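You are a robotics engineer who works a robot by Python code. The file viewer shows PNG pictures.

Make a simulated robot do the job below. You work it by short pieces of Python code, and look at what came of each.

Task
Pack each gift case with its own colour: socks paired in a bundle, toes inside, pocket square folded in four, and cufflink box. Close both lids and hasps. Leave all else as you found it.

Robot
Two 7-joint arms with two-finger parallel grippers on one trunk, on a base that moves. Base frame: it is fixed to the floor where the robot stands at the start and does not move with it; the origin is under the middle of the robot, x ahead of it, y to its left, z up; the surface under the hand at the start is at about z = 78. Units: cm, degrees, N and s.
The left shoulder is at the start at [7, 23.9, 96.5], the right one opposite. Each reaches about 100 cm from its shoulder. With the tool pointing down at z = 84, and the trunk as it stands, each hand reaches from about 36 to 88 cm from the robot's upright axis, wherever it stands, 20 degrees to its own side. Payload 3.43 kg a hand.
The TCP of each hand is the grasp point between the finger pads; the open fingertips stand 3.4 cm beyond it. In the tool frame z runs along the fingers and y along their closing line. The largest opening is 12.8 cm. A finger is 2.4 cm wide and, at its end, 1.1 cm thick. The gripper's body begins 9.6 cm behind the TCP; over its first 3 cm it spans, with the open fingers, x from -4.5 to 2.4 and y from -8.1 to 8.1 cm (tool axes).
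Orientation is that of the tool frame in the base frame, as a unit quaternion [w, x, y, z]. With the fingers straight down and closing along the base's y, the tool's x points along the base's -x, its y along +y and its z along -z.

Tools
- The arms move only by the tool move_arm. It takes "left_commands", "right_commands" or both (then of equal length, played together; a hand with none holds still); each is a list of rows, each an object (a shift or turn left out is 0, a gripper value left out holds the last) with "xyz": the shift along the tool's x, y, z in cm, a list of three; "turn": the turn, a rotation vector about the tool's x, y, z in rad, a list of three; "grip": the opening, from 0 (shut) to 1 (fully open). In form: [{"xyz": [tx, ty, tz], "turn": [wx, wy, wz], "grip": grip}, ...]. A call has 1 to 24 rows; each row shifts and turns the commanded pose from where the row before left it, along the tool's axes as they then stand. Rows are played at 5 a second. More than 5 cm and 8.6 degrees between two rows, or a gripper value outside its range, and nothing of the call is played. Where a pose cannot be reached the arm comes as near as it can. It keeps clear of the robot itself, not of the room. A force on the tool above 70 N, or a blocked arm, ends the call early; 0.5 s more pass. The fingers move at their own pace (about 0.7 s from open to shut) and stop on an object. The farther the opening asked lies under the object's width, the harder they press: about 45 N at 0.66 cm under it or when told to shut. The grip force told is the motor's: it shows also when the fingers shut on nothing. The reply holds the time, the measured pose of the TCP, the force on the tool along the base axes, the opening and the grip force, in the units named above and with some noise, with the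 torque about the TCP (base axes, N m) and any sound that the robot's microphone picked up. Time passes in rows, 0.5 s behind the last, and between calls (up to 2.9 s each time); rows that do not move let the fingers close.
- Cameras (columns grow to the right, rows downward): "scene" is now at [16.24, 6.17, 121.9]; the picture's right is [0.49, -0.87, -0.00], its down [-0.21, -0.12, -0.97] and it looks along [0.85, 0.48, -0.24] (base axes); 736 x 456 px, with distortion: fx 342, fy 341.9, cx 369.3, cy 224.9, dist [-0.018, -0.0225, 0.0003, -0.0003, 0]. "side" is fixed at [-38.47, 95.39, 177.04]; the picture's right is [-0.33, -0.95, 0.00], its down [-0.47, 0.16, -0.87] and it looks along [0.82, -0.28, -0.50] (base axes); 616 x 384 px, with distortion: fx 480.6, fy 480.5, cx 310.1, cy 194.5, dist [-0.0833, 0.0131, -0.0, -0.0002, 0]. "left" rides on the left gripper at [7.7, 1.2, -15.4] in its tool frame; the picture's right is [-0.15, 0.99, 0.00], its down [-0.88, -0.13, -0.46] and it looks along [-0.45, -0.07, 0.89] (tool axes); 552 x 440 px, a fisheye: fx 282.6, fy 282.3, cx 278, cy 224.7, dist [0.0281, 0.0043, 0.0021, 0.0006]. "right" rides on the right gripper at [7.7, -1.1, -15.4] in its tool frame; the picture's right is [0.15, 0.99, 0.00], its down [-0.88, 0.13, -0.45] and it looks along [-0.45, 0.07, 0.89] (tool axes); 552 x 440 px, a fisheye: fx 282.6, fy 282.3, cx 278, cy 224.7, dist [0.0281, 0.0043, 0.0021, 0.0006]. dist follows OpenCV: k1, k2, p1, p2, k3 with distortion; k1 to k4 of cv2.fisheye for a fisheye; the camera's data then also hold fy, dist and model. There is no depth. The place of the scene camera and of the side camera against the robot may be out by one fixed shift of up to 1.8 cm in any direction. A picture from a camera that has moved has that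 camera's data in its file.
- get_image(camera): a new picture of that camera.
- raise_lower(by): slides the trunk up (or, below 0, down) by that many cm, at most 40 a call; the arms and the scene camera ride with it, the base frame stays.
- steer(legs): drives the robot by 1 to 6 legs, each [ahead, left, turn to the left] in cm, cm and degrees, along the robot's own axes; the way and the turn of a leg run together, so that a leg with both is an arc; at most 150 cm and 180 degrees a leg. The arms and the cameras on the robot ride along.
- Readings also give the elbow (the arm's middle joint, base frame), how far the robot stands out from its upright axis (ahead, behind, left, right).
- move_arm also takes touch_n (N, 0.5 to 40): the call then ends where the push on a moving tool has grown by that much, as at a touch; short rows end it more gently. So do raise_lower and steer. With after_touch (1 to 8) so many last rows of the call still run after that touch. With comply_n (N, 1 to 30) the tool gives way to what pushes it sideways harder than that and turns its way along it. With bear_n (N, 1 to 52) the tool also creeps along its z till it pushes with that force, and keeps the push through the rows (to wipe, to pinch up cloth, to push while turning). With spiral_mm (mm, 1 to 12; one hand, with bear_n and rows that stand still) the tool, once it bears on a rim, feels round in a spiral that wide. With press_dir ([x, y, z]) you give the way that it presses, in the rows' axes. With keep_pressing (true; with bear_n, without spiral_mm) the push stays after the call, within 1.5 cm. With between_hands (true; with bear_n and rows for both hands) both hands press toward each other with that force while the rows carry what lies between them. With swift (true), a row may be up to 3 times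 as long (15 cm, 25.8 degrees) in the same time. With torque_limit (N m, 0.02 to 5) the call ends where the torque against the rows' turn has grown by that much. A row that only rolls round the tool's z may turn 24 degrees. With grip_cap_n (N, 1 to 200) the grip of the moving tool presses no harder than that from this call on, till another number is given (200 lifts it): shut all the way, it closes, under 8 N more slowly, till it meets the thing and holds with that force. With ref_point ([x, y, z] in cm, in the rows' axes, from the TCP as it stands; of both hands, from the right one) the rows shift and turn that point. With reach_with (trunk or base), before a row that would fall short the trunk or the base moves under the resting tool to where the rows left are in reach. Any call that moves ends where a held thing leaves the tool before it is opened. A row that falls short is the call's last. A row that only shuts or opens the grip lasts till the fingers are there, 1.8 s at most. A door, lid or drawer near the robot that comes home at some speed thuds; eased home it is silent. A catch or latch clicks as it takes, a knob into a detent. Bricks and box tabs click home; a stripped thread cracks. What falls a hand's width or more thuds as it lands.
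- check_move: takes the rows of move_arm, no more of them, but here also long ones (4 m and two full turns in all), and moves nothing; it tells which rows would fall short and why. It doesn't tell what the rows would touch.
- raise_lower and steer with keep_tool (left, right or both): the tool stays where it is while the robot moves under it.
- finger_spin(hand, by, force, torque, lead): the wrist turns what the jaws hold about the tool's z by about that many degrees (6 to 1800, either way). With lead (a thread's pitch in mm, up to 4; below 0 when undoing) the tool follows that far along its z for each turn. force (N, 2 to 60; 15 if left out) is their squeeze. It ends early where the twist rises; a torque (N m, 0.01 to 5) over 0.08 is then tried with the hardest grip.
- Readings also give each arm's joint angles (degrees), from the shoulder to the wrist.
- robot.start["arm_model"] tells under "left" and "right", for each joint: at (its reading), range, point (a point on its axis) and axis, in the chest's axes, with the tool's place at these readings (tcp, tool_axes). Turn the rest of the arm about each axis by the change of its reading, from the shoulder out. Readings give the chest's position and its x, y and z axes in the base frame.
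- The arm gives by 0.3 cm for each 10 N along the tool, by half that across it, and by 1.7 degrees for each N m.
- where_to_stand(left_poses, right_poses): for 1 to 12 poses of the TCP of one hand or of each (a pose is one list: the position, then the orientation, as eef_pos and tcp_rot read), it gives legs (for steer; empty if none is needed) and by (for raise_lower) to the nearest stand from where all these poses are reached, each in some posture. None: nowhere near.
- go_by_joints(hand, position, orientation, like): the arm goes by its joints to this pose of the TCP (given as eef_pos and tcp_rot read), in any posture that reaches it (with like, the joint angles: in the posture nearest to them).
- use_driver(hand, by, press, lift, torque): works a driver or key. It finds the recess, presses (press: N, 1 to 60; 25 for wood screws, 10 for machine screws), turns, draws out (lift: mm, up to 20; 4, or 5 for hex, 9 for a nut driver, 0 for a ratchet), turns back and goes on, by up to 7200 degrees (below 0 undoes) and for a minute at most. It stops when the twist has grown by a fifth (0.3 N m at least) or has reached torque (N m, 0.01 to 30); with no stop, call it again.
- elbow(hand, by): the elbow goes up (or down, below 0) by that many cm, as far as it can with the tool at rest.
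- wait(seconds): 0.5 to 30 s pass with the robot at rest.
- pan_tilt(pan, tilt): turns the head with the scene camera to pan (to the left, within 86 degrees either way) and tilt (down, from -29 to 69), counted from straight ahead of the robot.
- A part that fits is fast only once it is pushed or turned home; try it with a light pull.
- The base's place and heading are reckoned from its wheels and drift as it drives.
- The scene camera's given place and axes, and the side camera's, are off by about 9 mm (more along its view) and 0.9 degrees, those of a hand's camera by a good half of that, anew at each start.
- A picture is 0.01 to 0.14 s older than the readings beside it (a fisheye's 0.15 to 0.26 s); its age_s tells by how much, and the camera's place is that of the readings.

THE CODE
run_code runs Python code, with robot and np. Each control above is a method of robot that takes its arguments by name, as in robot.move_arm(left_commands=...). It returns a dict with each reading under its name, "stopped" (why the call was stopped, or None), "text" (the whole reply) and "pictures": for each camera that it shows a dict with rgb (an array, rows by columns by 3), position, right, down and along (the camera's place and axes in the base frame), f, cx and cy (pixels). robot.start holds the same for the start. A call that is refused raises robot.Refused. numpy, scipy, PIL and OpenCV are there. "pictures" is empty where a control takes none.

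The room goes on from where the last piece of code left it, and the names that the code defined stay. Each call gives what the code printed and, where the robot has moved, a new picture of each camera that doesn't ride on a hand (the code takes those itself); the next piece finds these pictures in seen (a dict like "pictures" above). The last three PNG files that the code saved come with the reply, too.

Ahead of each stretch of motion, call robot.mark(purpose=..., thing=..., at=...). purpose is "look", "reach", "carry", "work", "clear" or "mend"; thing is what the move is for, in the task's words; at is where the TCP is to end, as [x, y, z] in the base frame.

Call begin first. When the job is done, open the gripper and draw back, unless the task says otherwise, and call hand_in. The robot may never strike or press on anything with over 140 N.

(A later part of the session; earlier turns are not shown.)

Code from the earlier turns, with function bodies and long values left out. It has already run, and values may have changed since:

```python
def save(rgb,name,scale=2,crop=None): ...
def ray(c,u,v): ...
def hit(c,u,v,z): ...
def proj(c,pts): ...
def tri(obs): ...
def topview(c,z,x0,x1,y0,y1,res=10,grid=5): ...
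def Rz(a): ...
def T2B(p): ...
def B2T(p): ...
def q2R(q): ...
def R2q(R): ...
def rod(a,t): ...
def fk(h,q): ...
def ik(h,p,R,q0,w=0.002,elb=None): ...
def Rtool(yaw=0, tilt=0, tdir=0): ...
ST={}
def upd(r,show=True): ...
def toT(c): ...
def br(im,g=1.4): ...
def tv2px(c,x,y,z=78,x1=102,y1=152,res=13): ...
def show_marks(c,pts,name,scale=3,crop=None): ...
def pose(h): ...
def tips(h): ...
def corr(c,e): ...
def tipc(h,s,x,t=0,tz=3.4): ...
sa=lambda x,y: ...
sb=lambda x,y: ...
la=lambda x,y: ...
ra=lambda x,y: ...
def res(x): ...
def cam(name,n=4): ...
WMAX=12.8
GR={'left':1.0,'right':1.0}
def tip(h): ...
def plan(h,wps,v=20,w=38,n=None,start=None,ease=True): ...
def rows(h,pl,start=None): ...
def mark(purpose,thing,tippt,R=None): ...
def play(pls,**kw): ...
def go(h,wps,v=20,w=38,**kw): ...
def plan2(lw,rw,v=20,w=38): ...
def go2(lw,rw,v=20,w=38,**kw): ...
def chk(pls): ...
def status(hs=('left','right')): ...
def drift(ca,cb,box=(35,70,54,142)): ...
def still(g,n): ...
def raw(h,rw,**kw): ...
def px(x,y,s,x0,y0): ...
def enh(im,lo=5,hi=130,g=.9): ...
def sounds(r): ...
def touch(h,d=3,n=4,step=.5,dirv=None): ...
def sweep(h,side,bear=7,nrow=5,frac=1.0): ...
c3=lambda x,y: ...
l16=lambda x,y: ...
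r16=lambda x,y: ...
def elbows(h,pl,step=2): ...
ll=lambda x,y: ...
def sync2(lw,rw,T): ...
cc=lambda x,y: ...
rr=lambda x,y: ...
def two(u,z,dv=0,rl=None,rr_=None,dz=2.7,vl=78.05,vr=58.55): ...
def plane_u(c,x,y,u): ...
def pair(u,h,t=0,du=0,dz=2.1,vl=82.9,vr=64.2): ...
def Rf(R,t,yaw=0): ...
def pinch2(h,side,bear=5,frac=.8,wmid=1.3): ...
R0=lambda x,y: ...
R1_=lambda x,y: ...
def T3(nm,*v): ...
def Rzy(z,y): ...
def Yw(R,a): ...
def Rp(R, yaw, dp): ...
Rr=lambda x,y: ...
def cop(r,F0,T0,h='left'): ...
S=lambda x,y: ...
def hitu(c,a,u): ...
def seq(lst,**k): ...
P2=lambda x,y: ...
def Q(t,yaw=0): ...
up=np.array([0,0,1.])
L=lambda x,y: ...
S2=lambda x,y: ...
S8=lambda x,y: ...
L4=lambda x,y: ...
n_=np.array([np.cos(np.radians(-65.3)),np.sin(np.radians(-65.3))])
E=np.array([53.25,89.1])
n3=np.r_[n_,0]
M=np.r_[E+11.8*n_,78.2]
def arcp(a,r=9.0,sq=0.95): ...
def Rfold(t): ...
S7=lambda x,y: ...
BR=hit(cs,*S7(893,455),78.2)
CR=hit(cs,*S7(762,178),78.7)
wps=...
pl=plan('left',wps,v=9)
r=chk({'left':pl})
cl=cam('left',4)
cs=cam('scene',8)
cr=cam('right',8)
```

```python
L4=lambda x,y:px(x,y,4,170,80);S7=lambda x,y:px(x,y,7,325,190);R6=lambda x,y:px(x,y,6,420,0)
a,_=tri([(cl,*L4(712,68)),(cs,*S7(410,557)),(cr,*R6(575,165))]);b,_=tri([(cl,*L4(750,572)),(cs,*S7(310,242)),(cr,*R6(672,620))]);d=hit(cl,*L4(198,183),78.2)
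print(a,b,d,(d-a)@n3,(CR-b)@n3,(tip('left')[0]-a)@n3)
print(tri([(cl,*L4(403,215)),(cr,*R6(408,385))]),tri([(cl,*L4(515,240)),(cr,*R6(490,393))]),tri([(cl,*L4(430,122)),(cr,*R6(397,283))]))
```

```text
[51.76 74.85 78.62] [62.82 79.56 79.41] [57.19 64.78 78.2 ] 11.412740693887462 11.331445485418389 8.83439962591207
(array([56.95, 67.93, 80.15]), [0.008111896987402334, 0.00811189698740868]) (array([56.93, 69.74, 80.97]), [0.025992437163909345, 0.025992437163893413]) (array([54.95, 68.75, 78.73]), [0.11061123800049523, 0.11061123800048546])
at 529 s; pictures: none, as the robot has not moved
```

```python
p,R=tip('left');p1=p+R[:,1]*0.8-up*0.7
wps=[(p1,R,2.0),(p1+n3*3.6-up*0.1,Rfold(16),2.0),(p1+n3*3.8+up*5,Rfold(4),1.0)]
pl=plan('left',wps,v=5);r=chk({'left':pl});print(elbows('left',pl,3).round(0))
if 'every row' in r['text']:
    mark('clear','blue pocket square',wps[-1][0],wps[-1][1]);play({'left':pl});status(['left'])
cl=cam('left',6);save(cl['rgb'],'l0.png',4,(190,80,400,280))
cs=cam('scene',8);save(cs['rgb'],'s.png',7,(325,190,465,290))
cr=cam('right',8);save(cr['rgb'],'r.png',6,(420,0,552,150))
```

```text
CHECK every row is in reach
[[  46.   83.  114.    0.   69.  -13.  -96.   40. -108.  102. -100.]
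 [  47.   86.  114.    0.   70.  -10.  -93.   47. -108.   96.  -97.]
 [  48.   90.  114.    0.   70.   -4.  -90.   58. -108.   92.  -93.]
 [  48.   95.  115.    0.   71.    2.  -87.   69. -108.   91.  -88.]
 [  48.   95.  115.    0.   71.    3.  -86.   71. -108.   90.  -88.]]
left tip [63.43 67.09 85.12] z [-0.03  0.06 -1.  ] y [-0.42  0.91  0.07] w 1.02 g 0.0 F [-0.03  0.51 -0.5 ] elb [ 48.51  95.59 115.6 ] q [  72    3  -87   72 -107   90  -87]
base [ 0.7  72.25] -14.0 chest z 128.44 t 532.4 out [69.0, 30.0, 31.0, 67.0]
at 532 s; pictures: scene, side, l0.png, s.png, r.png
```

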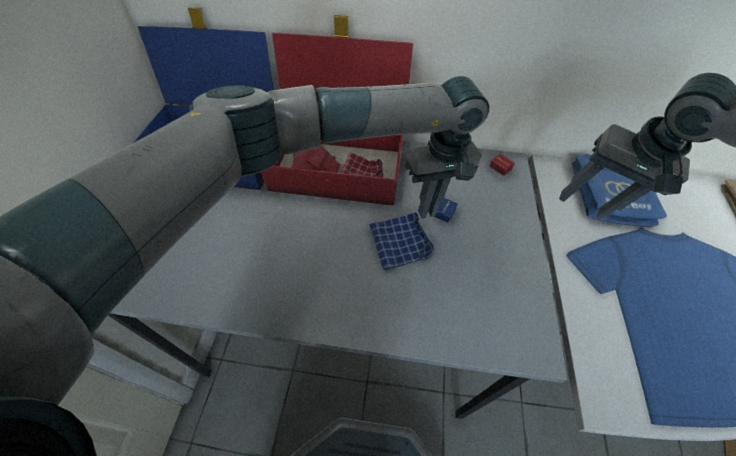

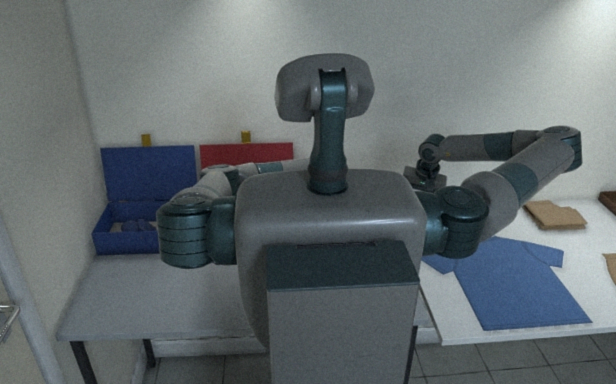

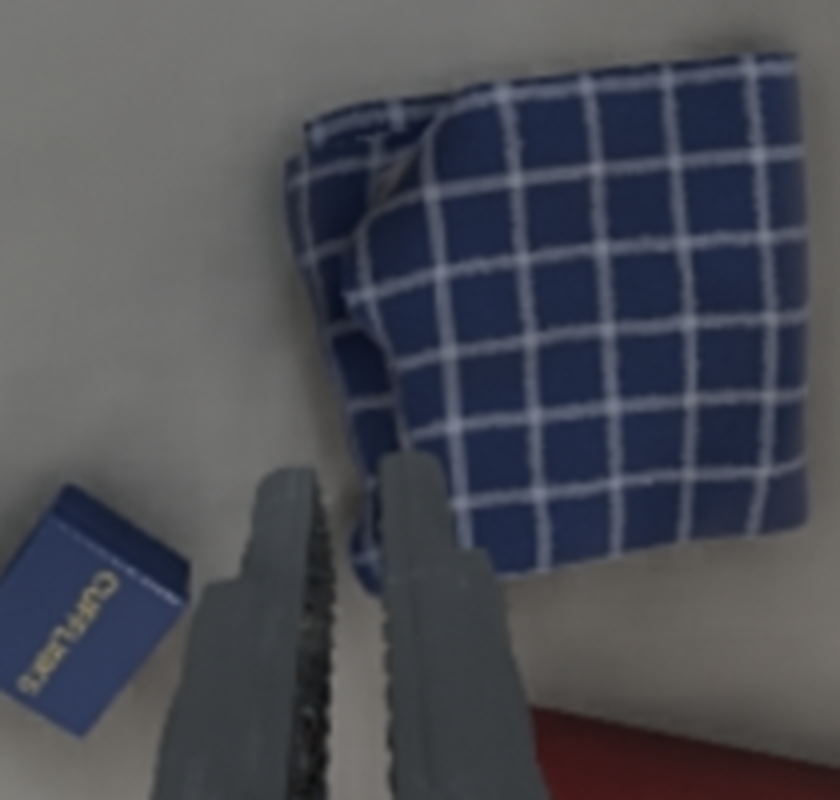

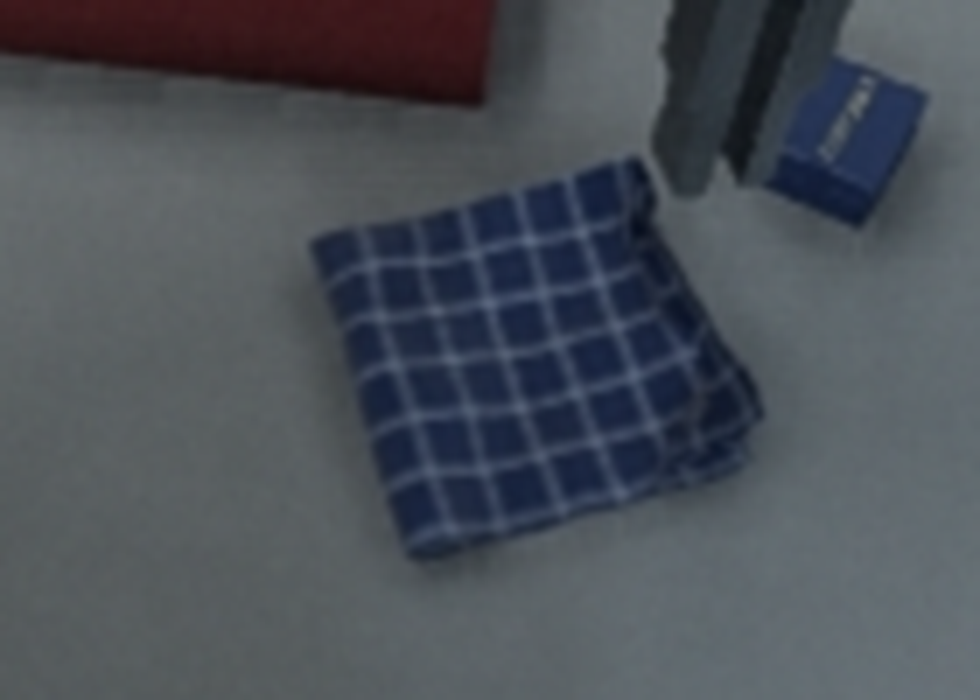

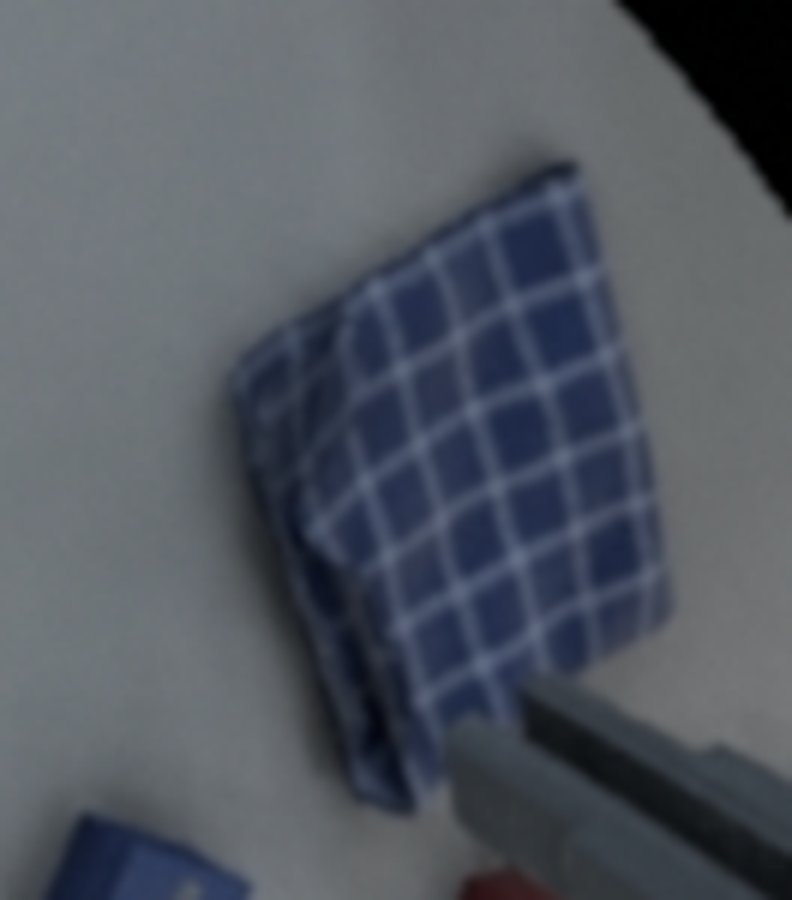

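```python
L4=lambda x,y:px(x,y,4,190,80)
for a in [(305,122),(287,165),(320,300),(347,410),(362,500),(350,550),(350,297),(385,370),(400,440)]: print(a,hit(cl,*L4(*a),78.3).round(1),hit(cl,*L4(*a),79.3).round(1))
save(topview(cl,78.4,48,72,58,84,36,2),'t.png',1)
```

```text
(305, 122) [57.  64.5 78.3] [57.  64.5 79.3]
(287, 165) [58.1 64.4 78.3] [58.  64.3 79.3]
(320, 300) [61.  66.  78.3] [60.8 65.9 79.3]
(347, 410) [63.4 67.3 78.3] [63.1 67.2 79.3]
(362, 500) [65.6 68.4 78.3] [65.2 68.2 79.3]
(350, 550) [67.  68.5 78.3] [66.6 68.3 79.3]
(350, 297) [60.7 66.6 78.3] [60.5 66.5 79.3]
(385, 370) [62.2 67.9 78.3] [62.  67.8 79.3]
(400, 440) [63.8 68.8 78.3] [63.5 68.6 79.3]
at 532 s; pictures: t.png
```

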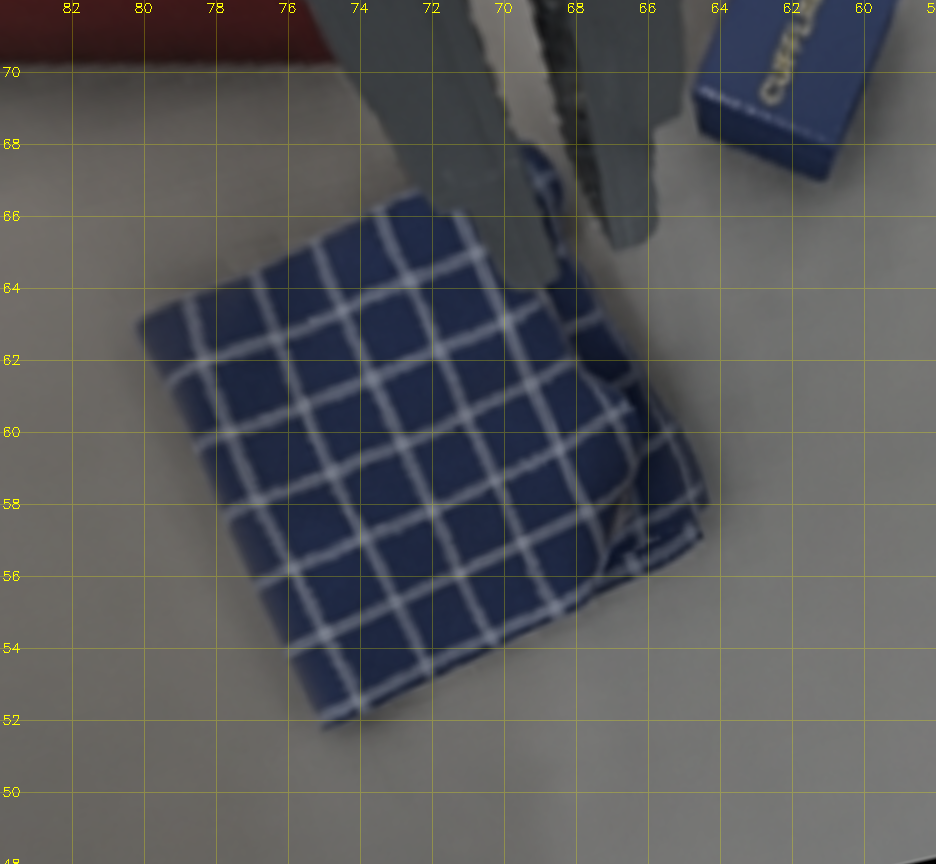

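```python
E2=np.array([62.9,66.9]);c=E2-n_*1.55;Rl=Rfold(5)
mark('reach','blue pocket square',(c[0],c[1],78.4),Rl)
go('left',[((c[0],c[1],82),Rl,3.9),((c[0],c[1],79.3),Rl,3.9)],v=8)
touch('left',1.6,3,.4);status(['left'])
cl=cam('left',4);save(cl['rgb'],'l0.png',4,(170,80,380,280))
```

```text
STOPPED stopped in row 4 (left hand): the force on the tool changed by as much as was asked; the commanded pose now lies on the row's line, as far along as the tool got
left tip [62.26 68.34 78.24] z [-0.04  0.08 -1.  ] y [-0.41  0.91  0.09] w 3.94 g 0.0 F [0.07 0.12 0.8 ] elb [ 47.06  95.63 111.8 ] q [  67    3  -90   69 -111   86  -88]
base [ 0.7  72.25] -14.0 chest z 128.55 t 535.8 out [68.0, 30.0, 31.0, 67.0]
at 536 s; pictures: scene, side, l0.png
```

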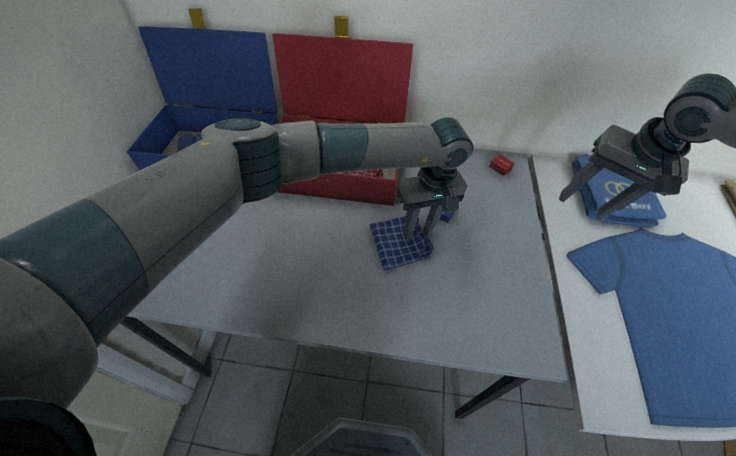

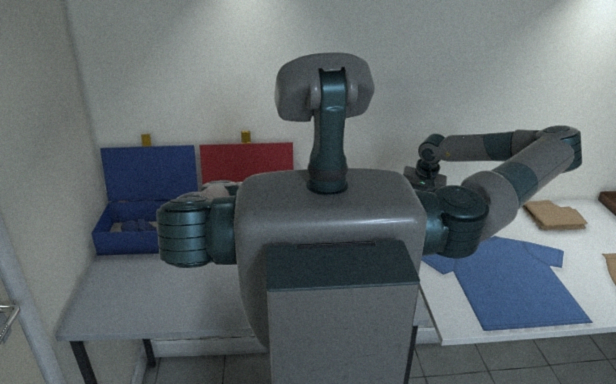

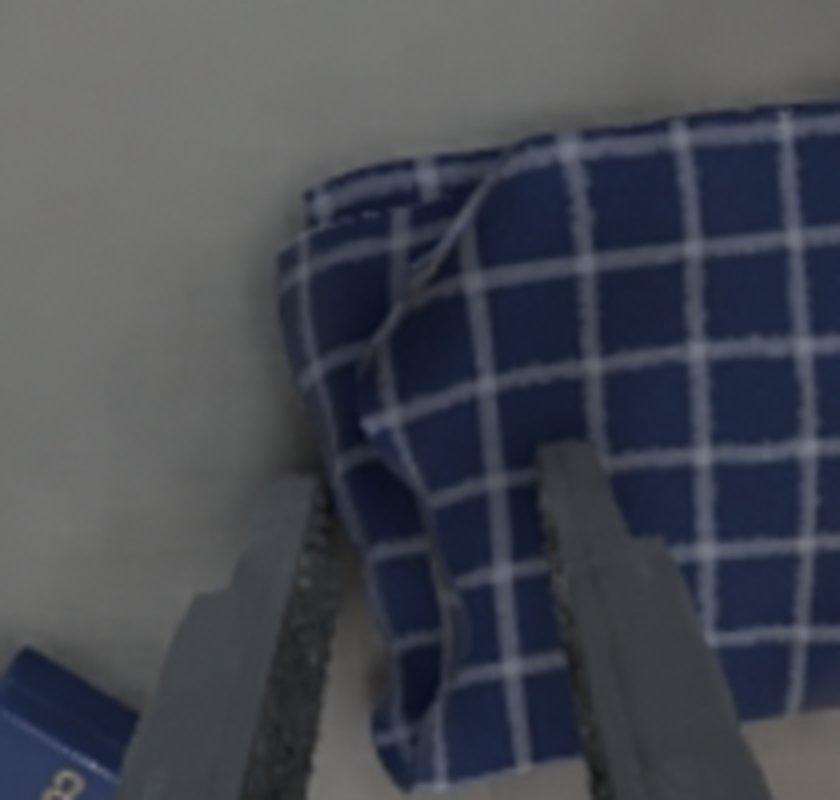

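```python
pinch2('left',+1);status(['left'])
cl=cam('left',4);save(cl['rgb'],'l0.png',4,(170,80,380,280))
if ST['left_grasp_force']>40 and ST['left_width']>0.2:
    p,R=tip('left')
    mark('carry','blue pocket square',(78.2,121,79.6),Rtool(180,18,-90))
    go('left',[(p-n3*0.6+up*3,None,None),(p-n3*2.8+up*6.5,Rfold(4),None)],v=9);status(['left'])
    cl=cam('left',4);save(cl['rgb'],'l.png',4,(170,80,380,280))
    cr=cam('right',8);save(cr['rgb'],'r.png',6,(420,0,552,150))
```

```text
left tip [61.8  69.32 78.23] z [-0.04  0.08 -1.  ] y [-0.41  0.91  0.09] w 0.24 g 45.2 F [ 1.12 -0.33  4.7 ] elb [ 47.05  96.86 111.7 ] q [  67    5  -90   72 -112   86  -88]
base [ 0.7  72.25] -14.0 chest z 128.56 t 537.8 out [67.0, 30.0, 31.0, 67.0]
left tip [60.62 71.89 84.5 ] z [-0.03  0.07 -1.  ] y [-0.42  0.9   0.07] w 0.24 g 45.0 F [ 0.05  0.22 -0.4 ] elb [ 47.86 101.31 114.7 ] q [  71   11  -87   84 -108   91  -83]
base [ 0.7  72.25] -14.0 chest z 128.56 t 539.4 out [66.0, 30.0, 35.0, 67.0]
at 539 s; pictures: scene, side, l0.png, l.png, r.png
```

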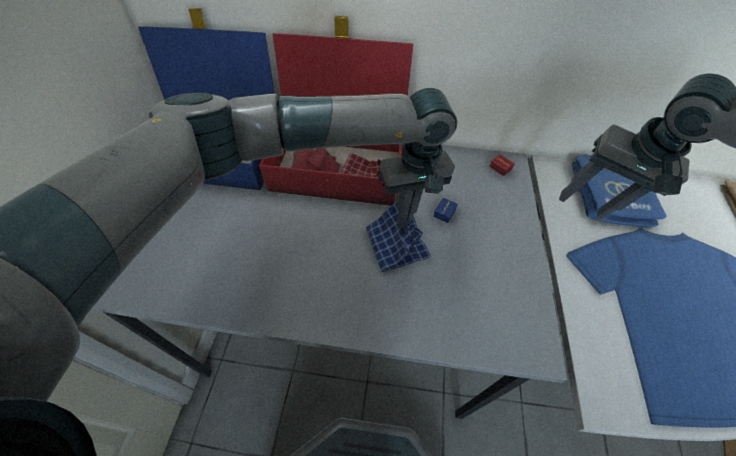

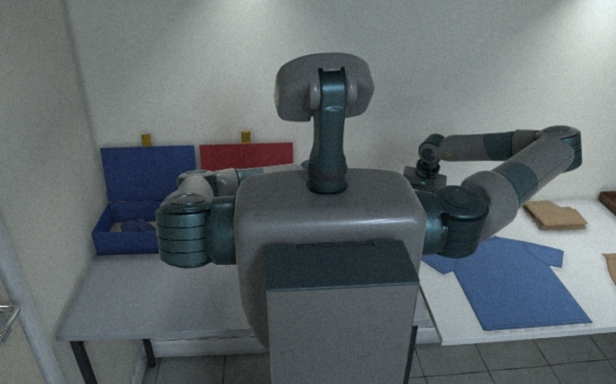

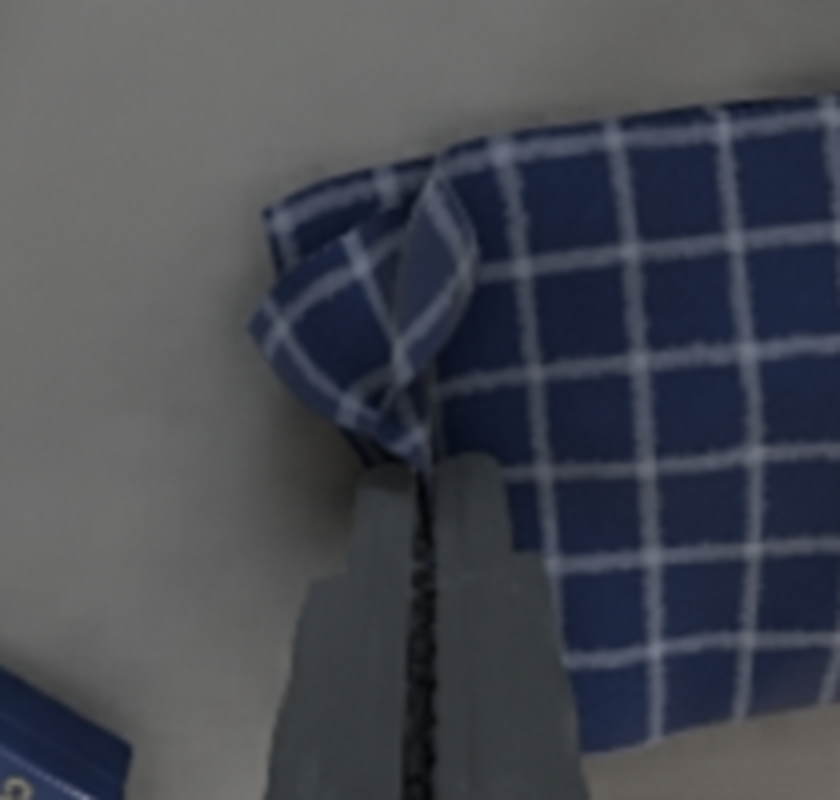

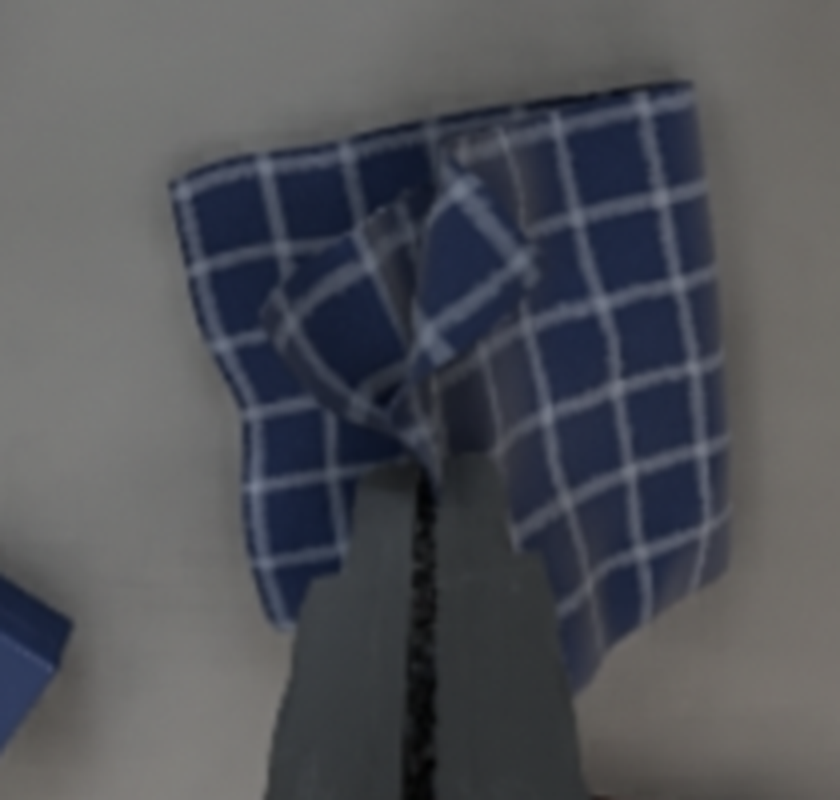

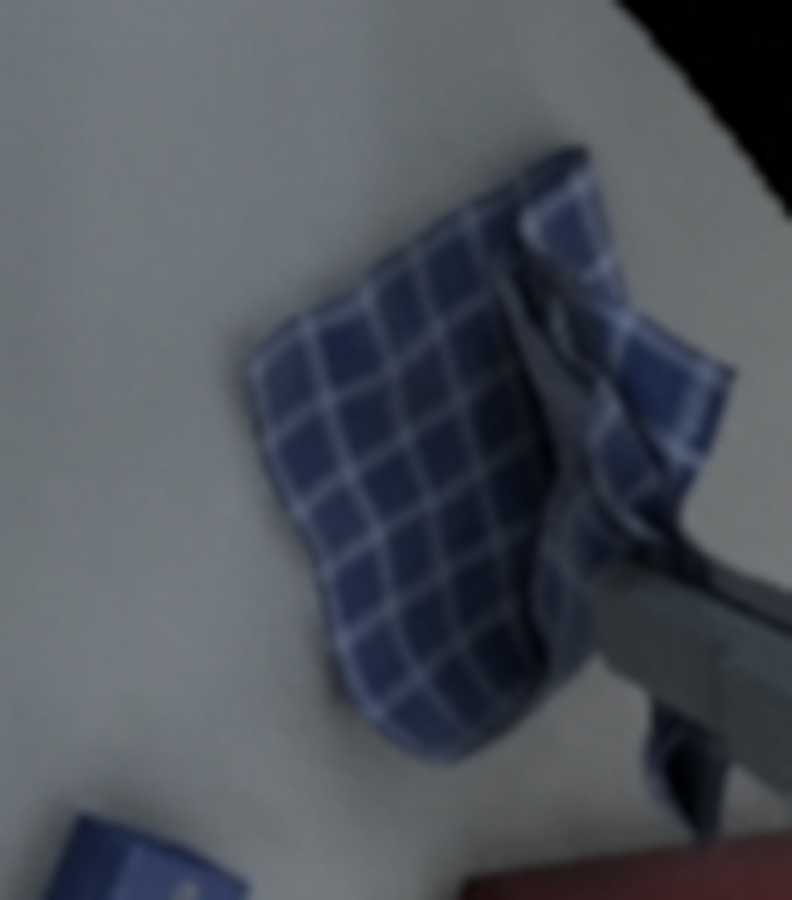

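```python
p0=np.array([61.85,69.2,78.2])
mark('mend','blue pocket square',p0+up*1.3,Rfold(20))
go('left',[(p0-n3*0.9+up*3.6,Rfold(14),None),(p0+up*1.5,Rfold(22),None)],v=7)
cl=cam('left',4);save(cl['rgb'],'l0.png',4,(170,80,380,280))
p,R=tip('left');p1=p+R[:,1]*0.8-up*0.1
go('left',[(p1,R,2.0),(p1+n3*3.4-up*0.2,Rfold(14),2.0),(p1+n3*3.0+up*3.5,Rfold(2),2.6)],v=5);status(['left'])
cl=cam('left',6);save(cl['rgb'],'l.png',4,(190,80,400,280))
cr=cam('right',8);save(cr['rgb'],'r.png',6,(420,0,552,150))
```

```text
left tip [62.8  67.08 83.42] z [-0.01  0.03 -1.  ] y [-0.42  0.91  0.03] w 2.65 g 0.1 F [ 0.51  0.44 -0.6 ] elb [ 48.21  96.75 114.7 ] q [  71    5  -88   74 -108   87  -86]
base [ 0.7  72.25] -14.0 chest z 128.56 t 543.4 out [67.0, 30.0, 31.0, 67.0]
at 543 s; pictures: scene, side, l0.png, l.png, r.png
```

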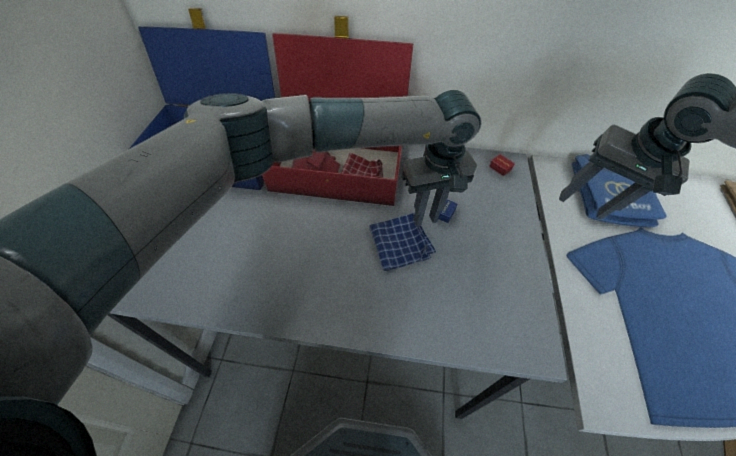

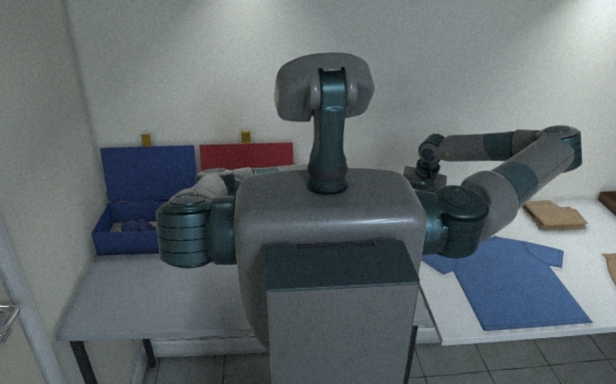

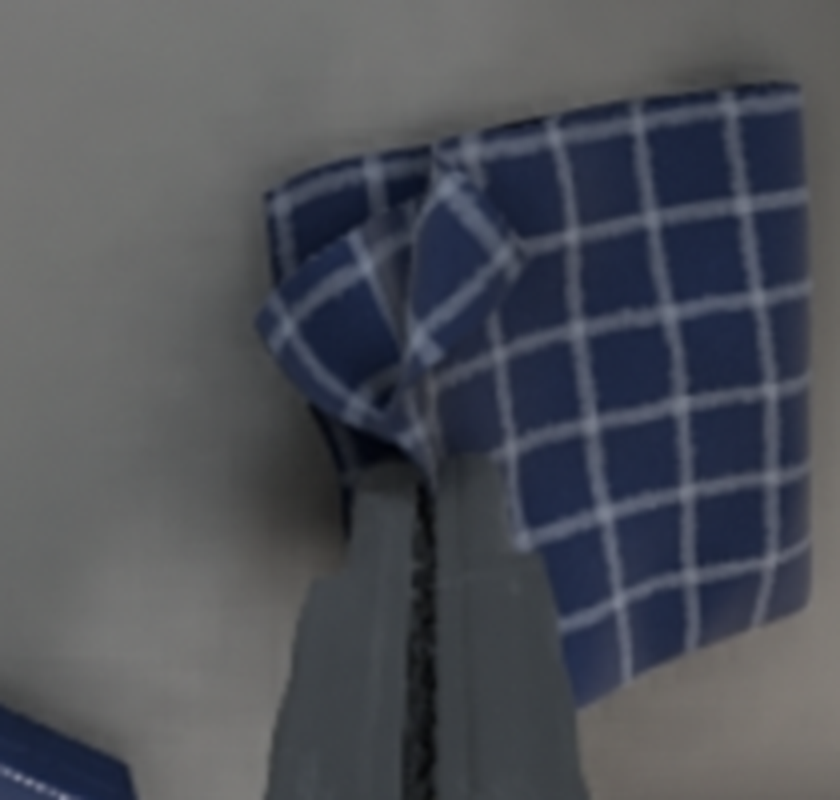

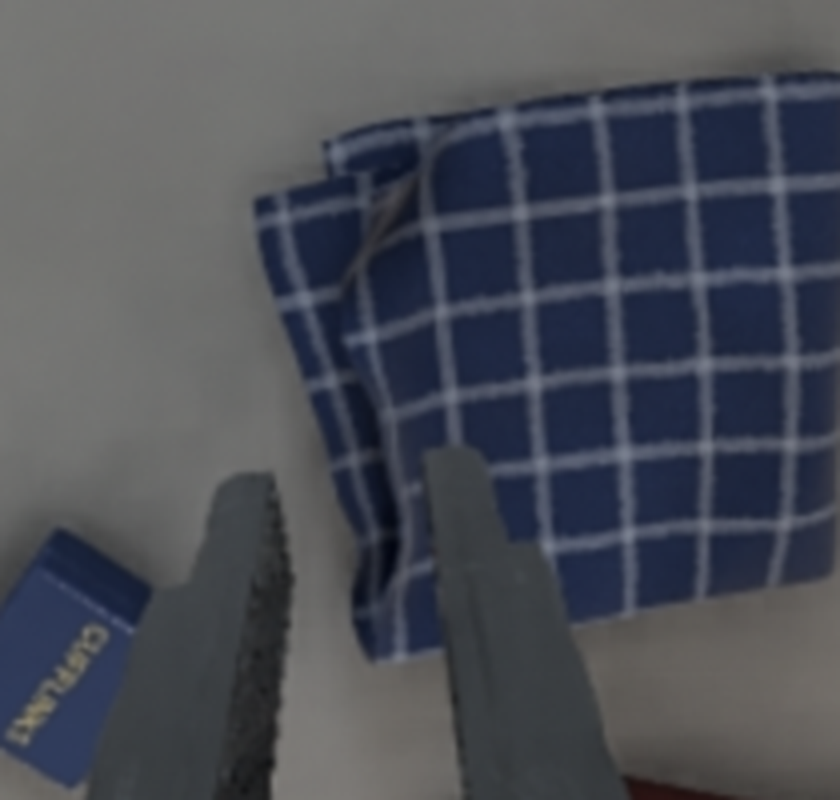

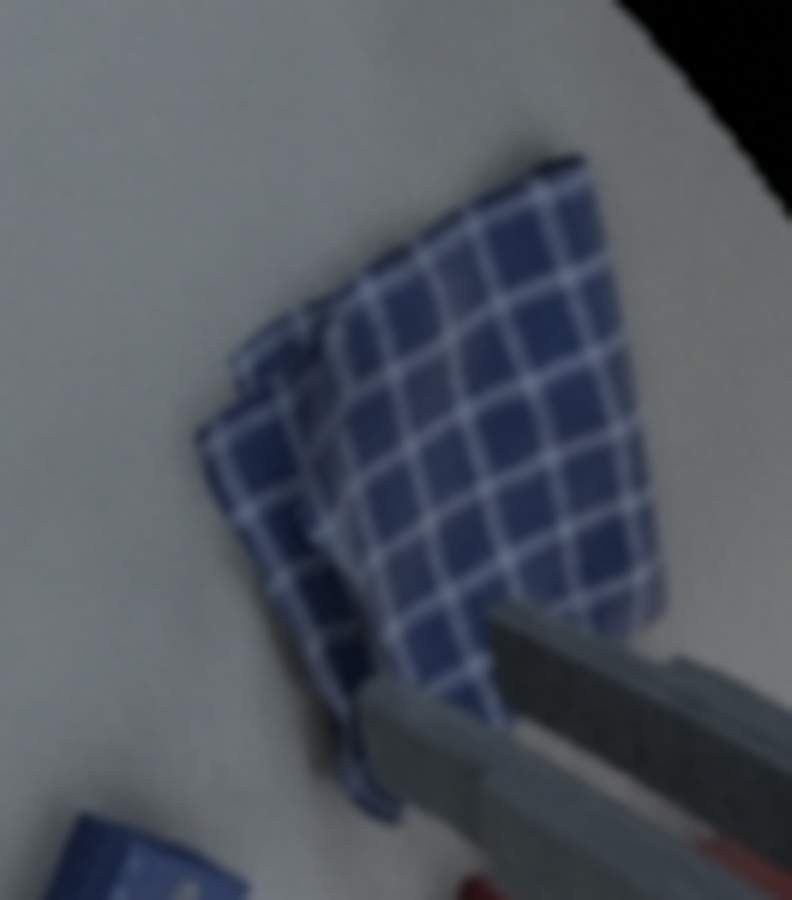

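```python
E2=np.array([63.0,67.3]);c=E2-n_*(1.1+1.7);Rl=Rfold(1.0)
mark('mend','blue pocket square',(c[0],c[1],78.4),Rl)
r0=go('left',[((c[0],c[1],81.5),Rl,3.4),((c[0],c[1],79.2),Rl,3.4)],v=7)
F0=np.array(r0['left_wrist_force']);T0=np.array(r0['left_torque'])
r=raw('left',still(GR['left'],8),bear_n=7);status(['left']);print(cop(r,F0,T0))
cl=cam('left',4);save(cl['rgb'],'l0.png',4,(170,80,380,280))
cr=cam('right',8);save(cr['rgb'],'r.png',6,(420,0,552,150))
```

```text
left tip [61.79 69.9  78.26] z [-0.01  0.01 -1.  ] y [-0.42  0.91  0.02] w 3.26 g 0.1 F [-0.67  1.38  7.8 ] elb [ 46.81  99.39 111.5 ] q [  66    8  -89   76 -112   83  -86]
base [ 0.7  72.26] -14.0 chest z 128.6 t 546.8 out [66.0, 30.0, 34.0, 67.0]
(array([-0.5,  1.5,  7.6]), array([ 0.05, -2.95, -0.05]))
at 547 s; pictures: scene, side, l0.png, r.png
```

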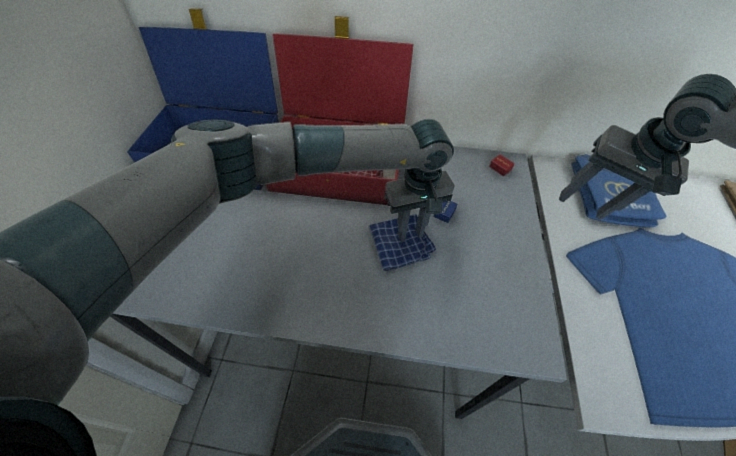

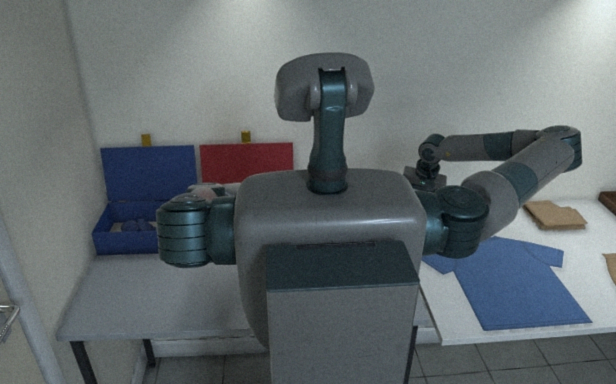

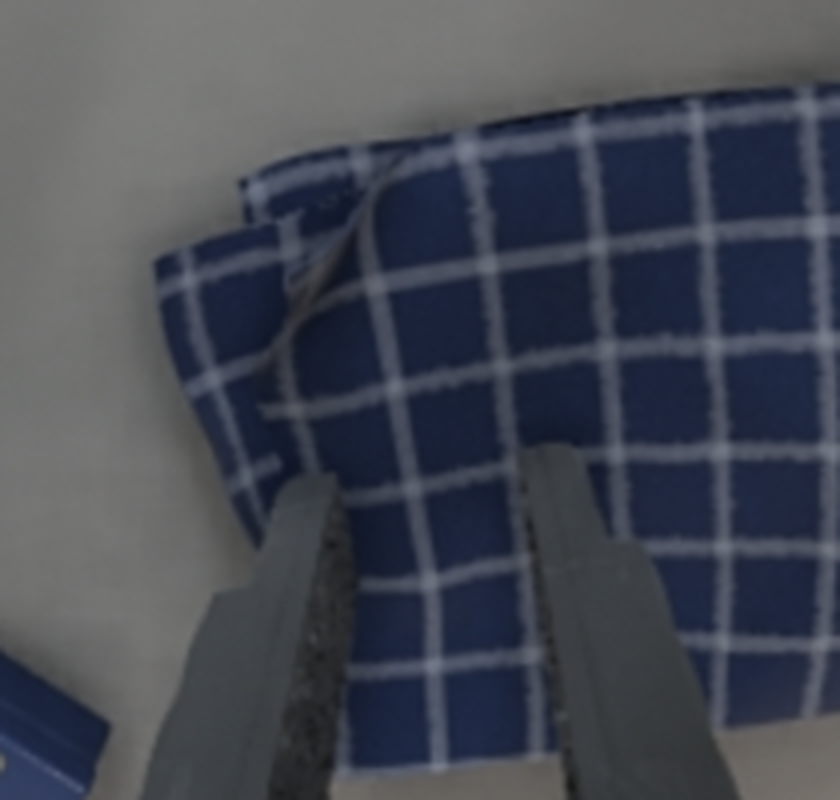

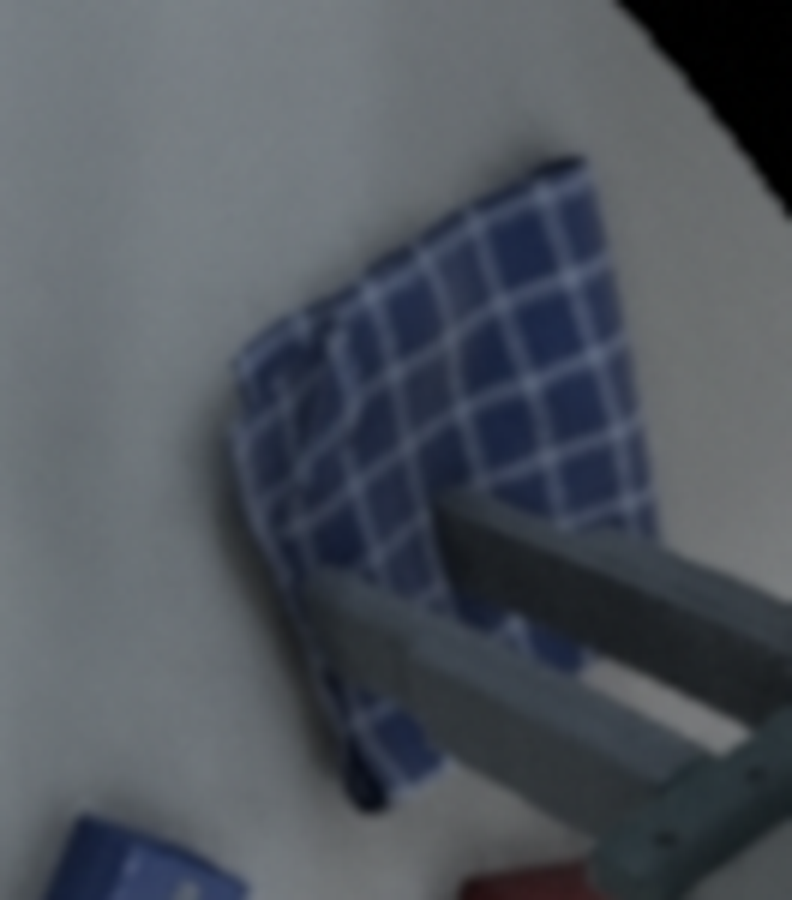

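```python
r=raw('left',[{'turn':[0.019,0,0],'grip':round(GR['left'],3)}]+still(GR['left'],4),bear_n=7,ref_point=[0,0,3.4]);status(['left']);print(cop(r,F0,T0))
```

```text
left tip [61.8  69.88 78.24] z [-0. -0. -1.] y [-0.42  0.91 -0.  ] w 3.26 g 0.1 F [-0.25  0.97  7.  ] elb [ 46.66  99.97 111.3 ] q [  66    9  -89   77 -112   82  -86]
base [ 0.7  72.25] -14.0 chest z 128.59 t 547.9 out [66.0, 30.0, 34.0, 67.0]
(array([-0.2,  1. ,  6.8]), array([ 0.4 , -0.28,  0.  ]))
at 548 s; pictures: scene, side
```

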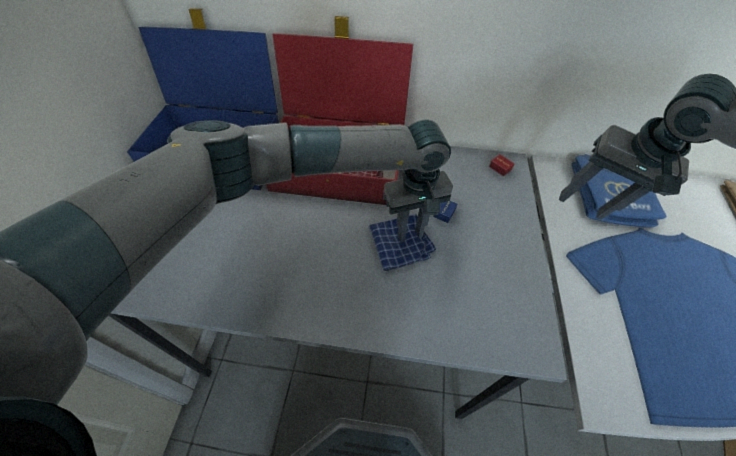

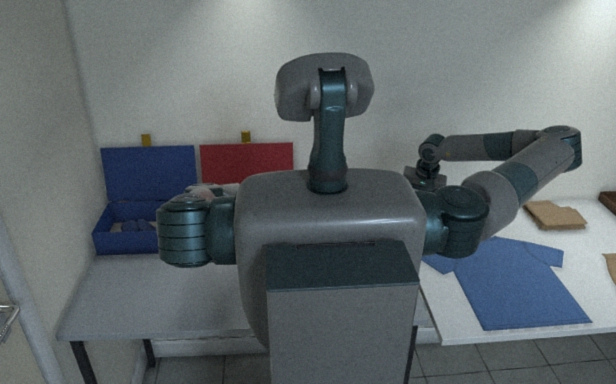

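```python
r=raw('left',[{'grip':0.0}],bear_n=6);status(['left'])
cl=cam('left',4);save(cl['rgb'],'l0.png',4,(170,80,380,280))
if ST['left_grasp_force']>35 and ST['left_width']>0.15:
    p,R=tip('left')
    mark('carry','blue pocket square',(78.2,121,79.6),Rtool(180,18,-90))
    go('left',[(p-n3*0.5+up*2.5,None,None),(p-n3*2.0+up*5.0,None,None)],v=9);status(['left'])
    cl=cam('left',4);save(cl['rgb'],'l.png',4,(170,80,380,280))
cr=cam('right',8);save(cr['rgb'],'r.png',6,(420,0,552,150))
```

```text
left tip [61.84 69.81 78.25] z [ 0. -0. -1.] y [-0.42  0.91 -0.  ] w 0.17 g 45.0 F [ 0.47 -1.01  6.3 ] elb [ 46.66  99.97 111.4 ] q [  66    9  -89   77 -113   82  -86]
base [ 0.7  72.25] -14.0 chest z 128.6 t 549.1 out [66.0, 30.0, 34.0, 67.0]
left tip [60.99 71.78 82.98] z [-0. -0. -1.] y [-0.42  0.91  0.  ] w 0.17 g 45.0 F [0.53 0.34 0.  ] elb [ 47.26 102.81 113.7 ] q [  69   13  -88   85 -110   86  -83]
base [ 0.7  72.25] -14.0 chest z 128.59 t 550.6 out [65.0, 30.0, 37.0, 67.0]
at 551 s; pictures: scene, side, l0.png, l.png, r.png
```

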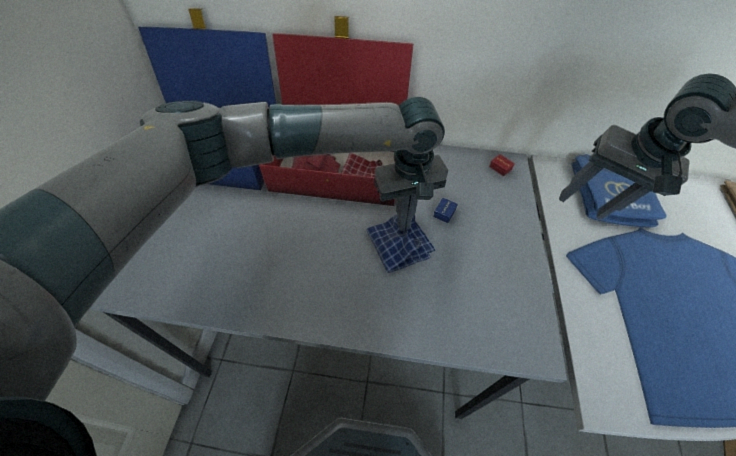

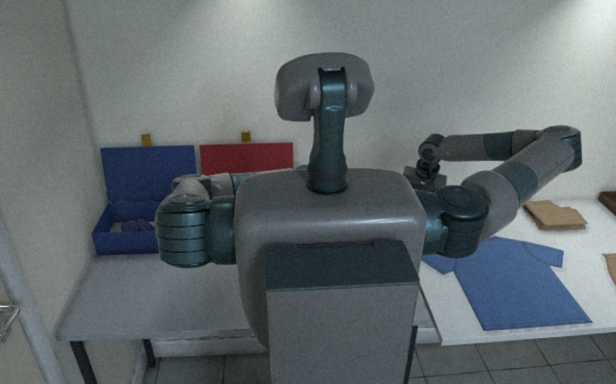

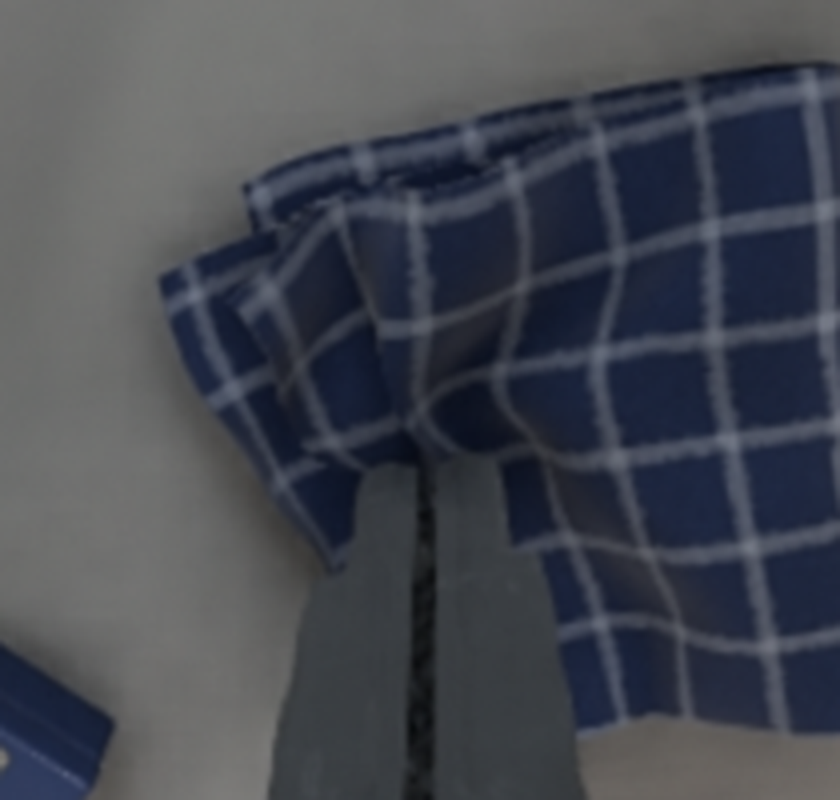

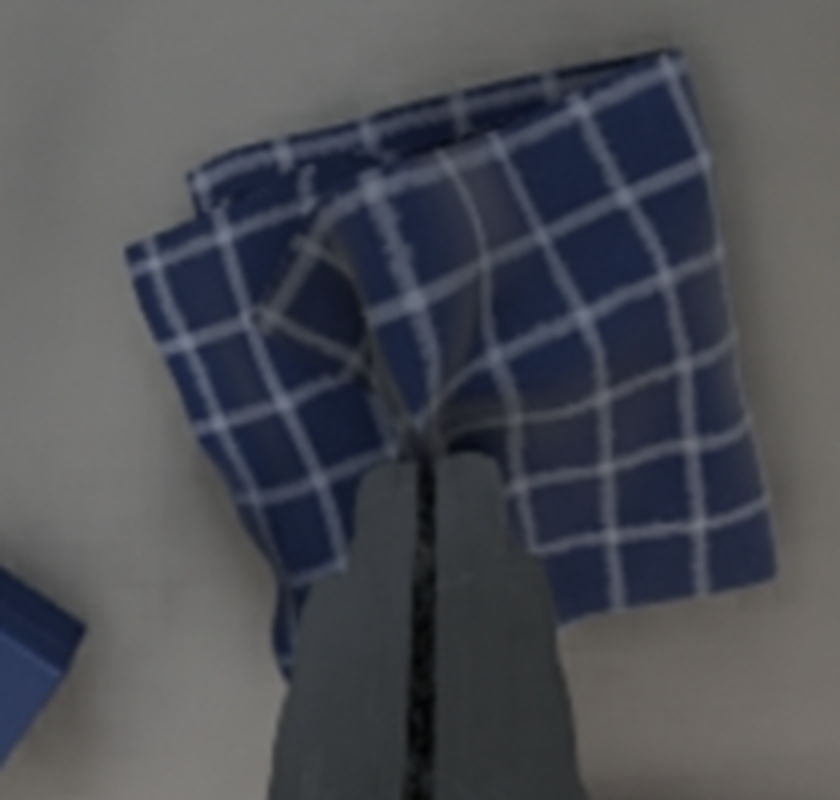

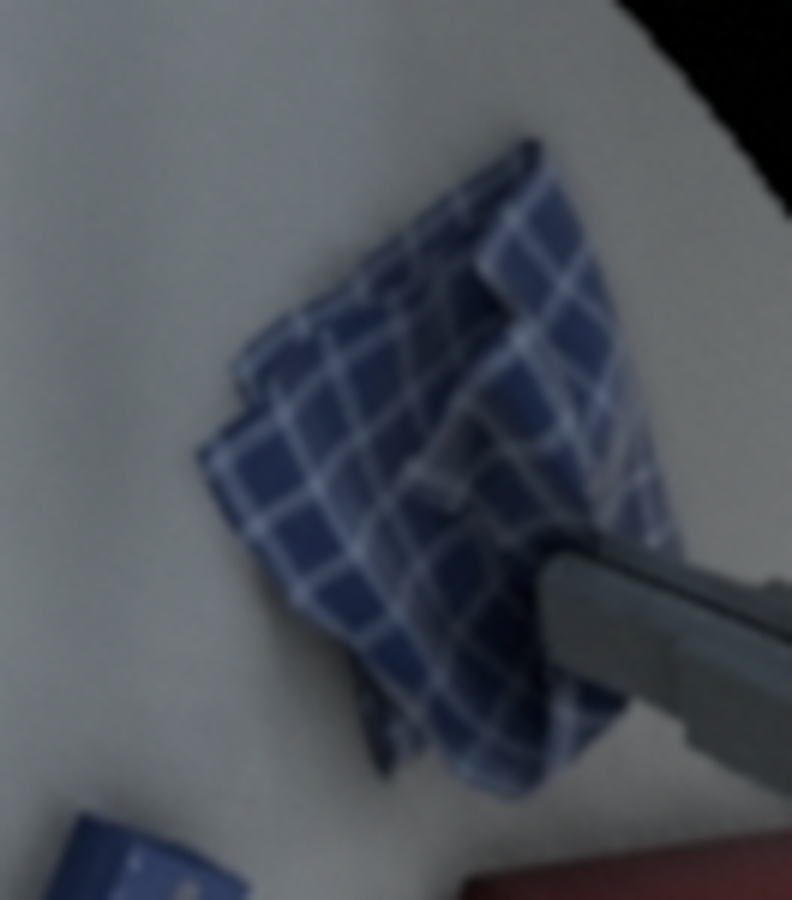

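```python
pe=np.r_[E2-n_*4.1,81.0]
mark('mend','blue pocket square',pe,Rfold(-20))
go('left',[(pe,Rfold(-20),None)],v=6,w=30)
cl=cam('left',4);save(cl['rgb'],'l0.png',4,(170,80,380,280))
raw('left',[{'grip':round(5.0/WMAX,3)}])
p,R=tip('left')
go('left',[(p+up*3.0,Rtool(45,10,-65),4.0),((65.0,73.0,86.5),Rtool(100,3,205),3.8)],v=10,w=50);status(['left'])
cl=cam('left',6);save(cl['rgb'],'l.png',2)
cs=cam('scene',8);save(cs['rgb'],'s.png',7,(325,190,465,290))
cr=cam('right',8);save(cr['rgb'],'r.png',6,(420,0,552,150))
```

```text
left tip [64.99 72.94 86.44] z [-0.04 -0.03 -1.  ] y [-0.98 -0.17  0.05] w 3.77 g 0.0 F [ 0.41  2.79 -1.7 ] elb [ 47.05 102.03 112.8 ] q [  67   12  -76   78 -111   93  -18]
base [ 0.7  72.25] -14.0 chest z 128.59 t 555.5 out [72.0, 30.0, 37.0, 67.0]
at 556 s; pictures: scene, side, l.png, s.png, r.png
```

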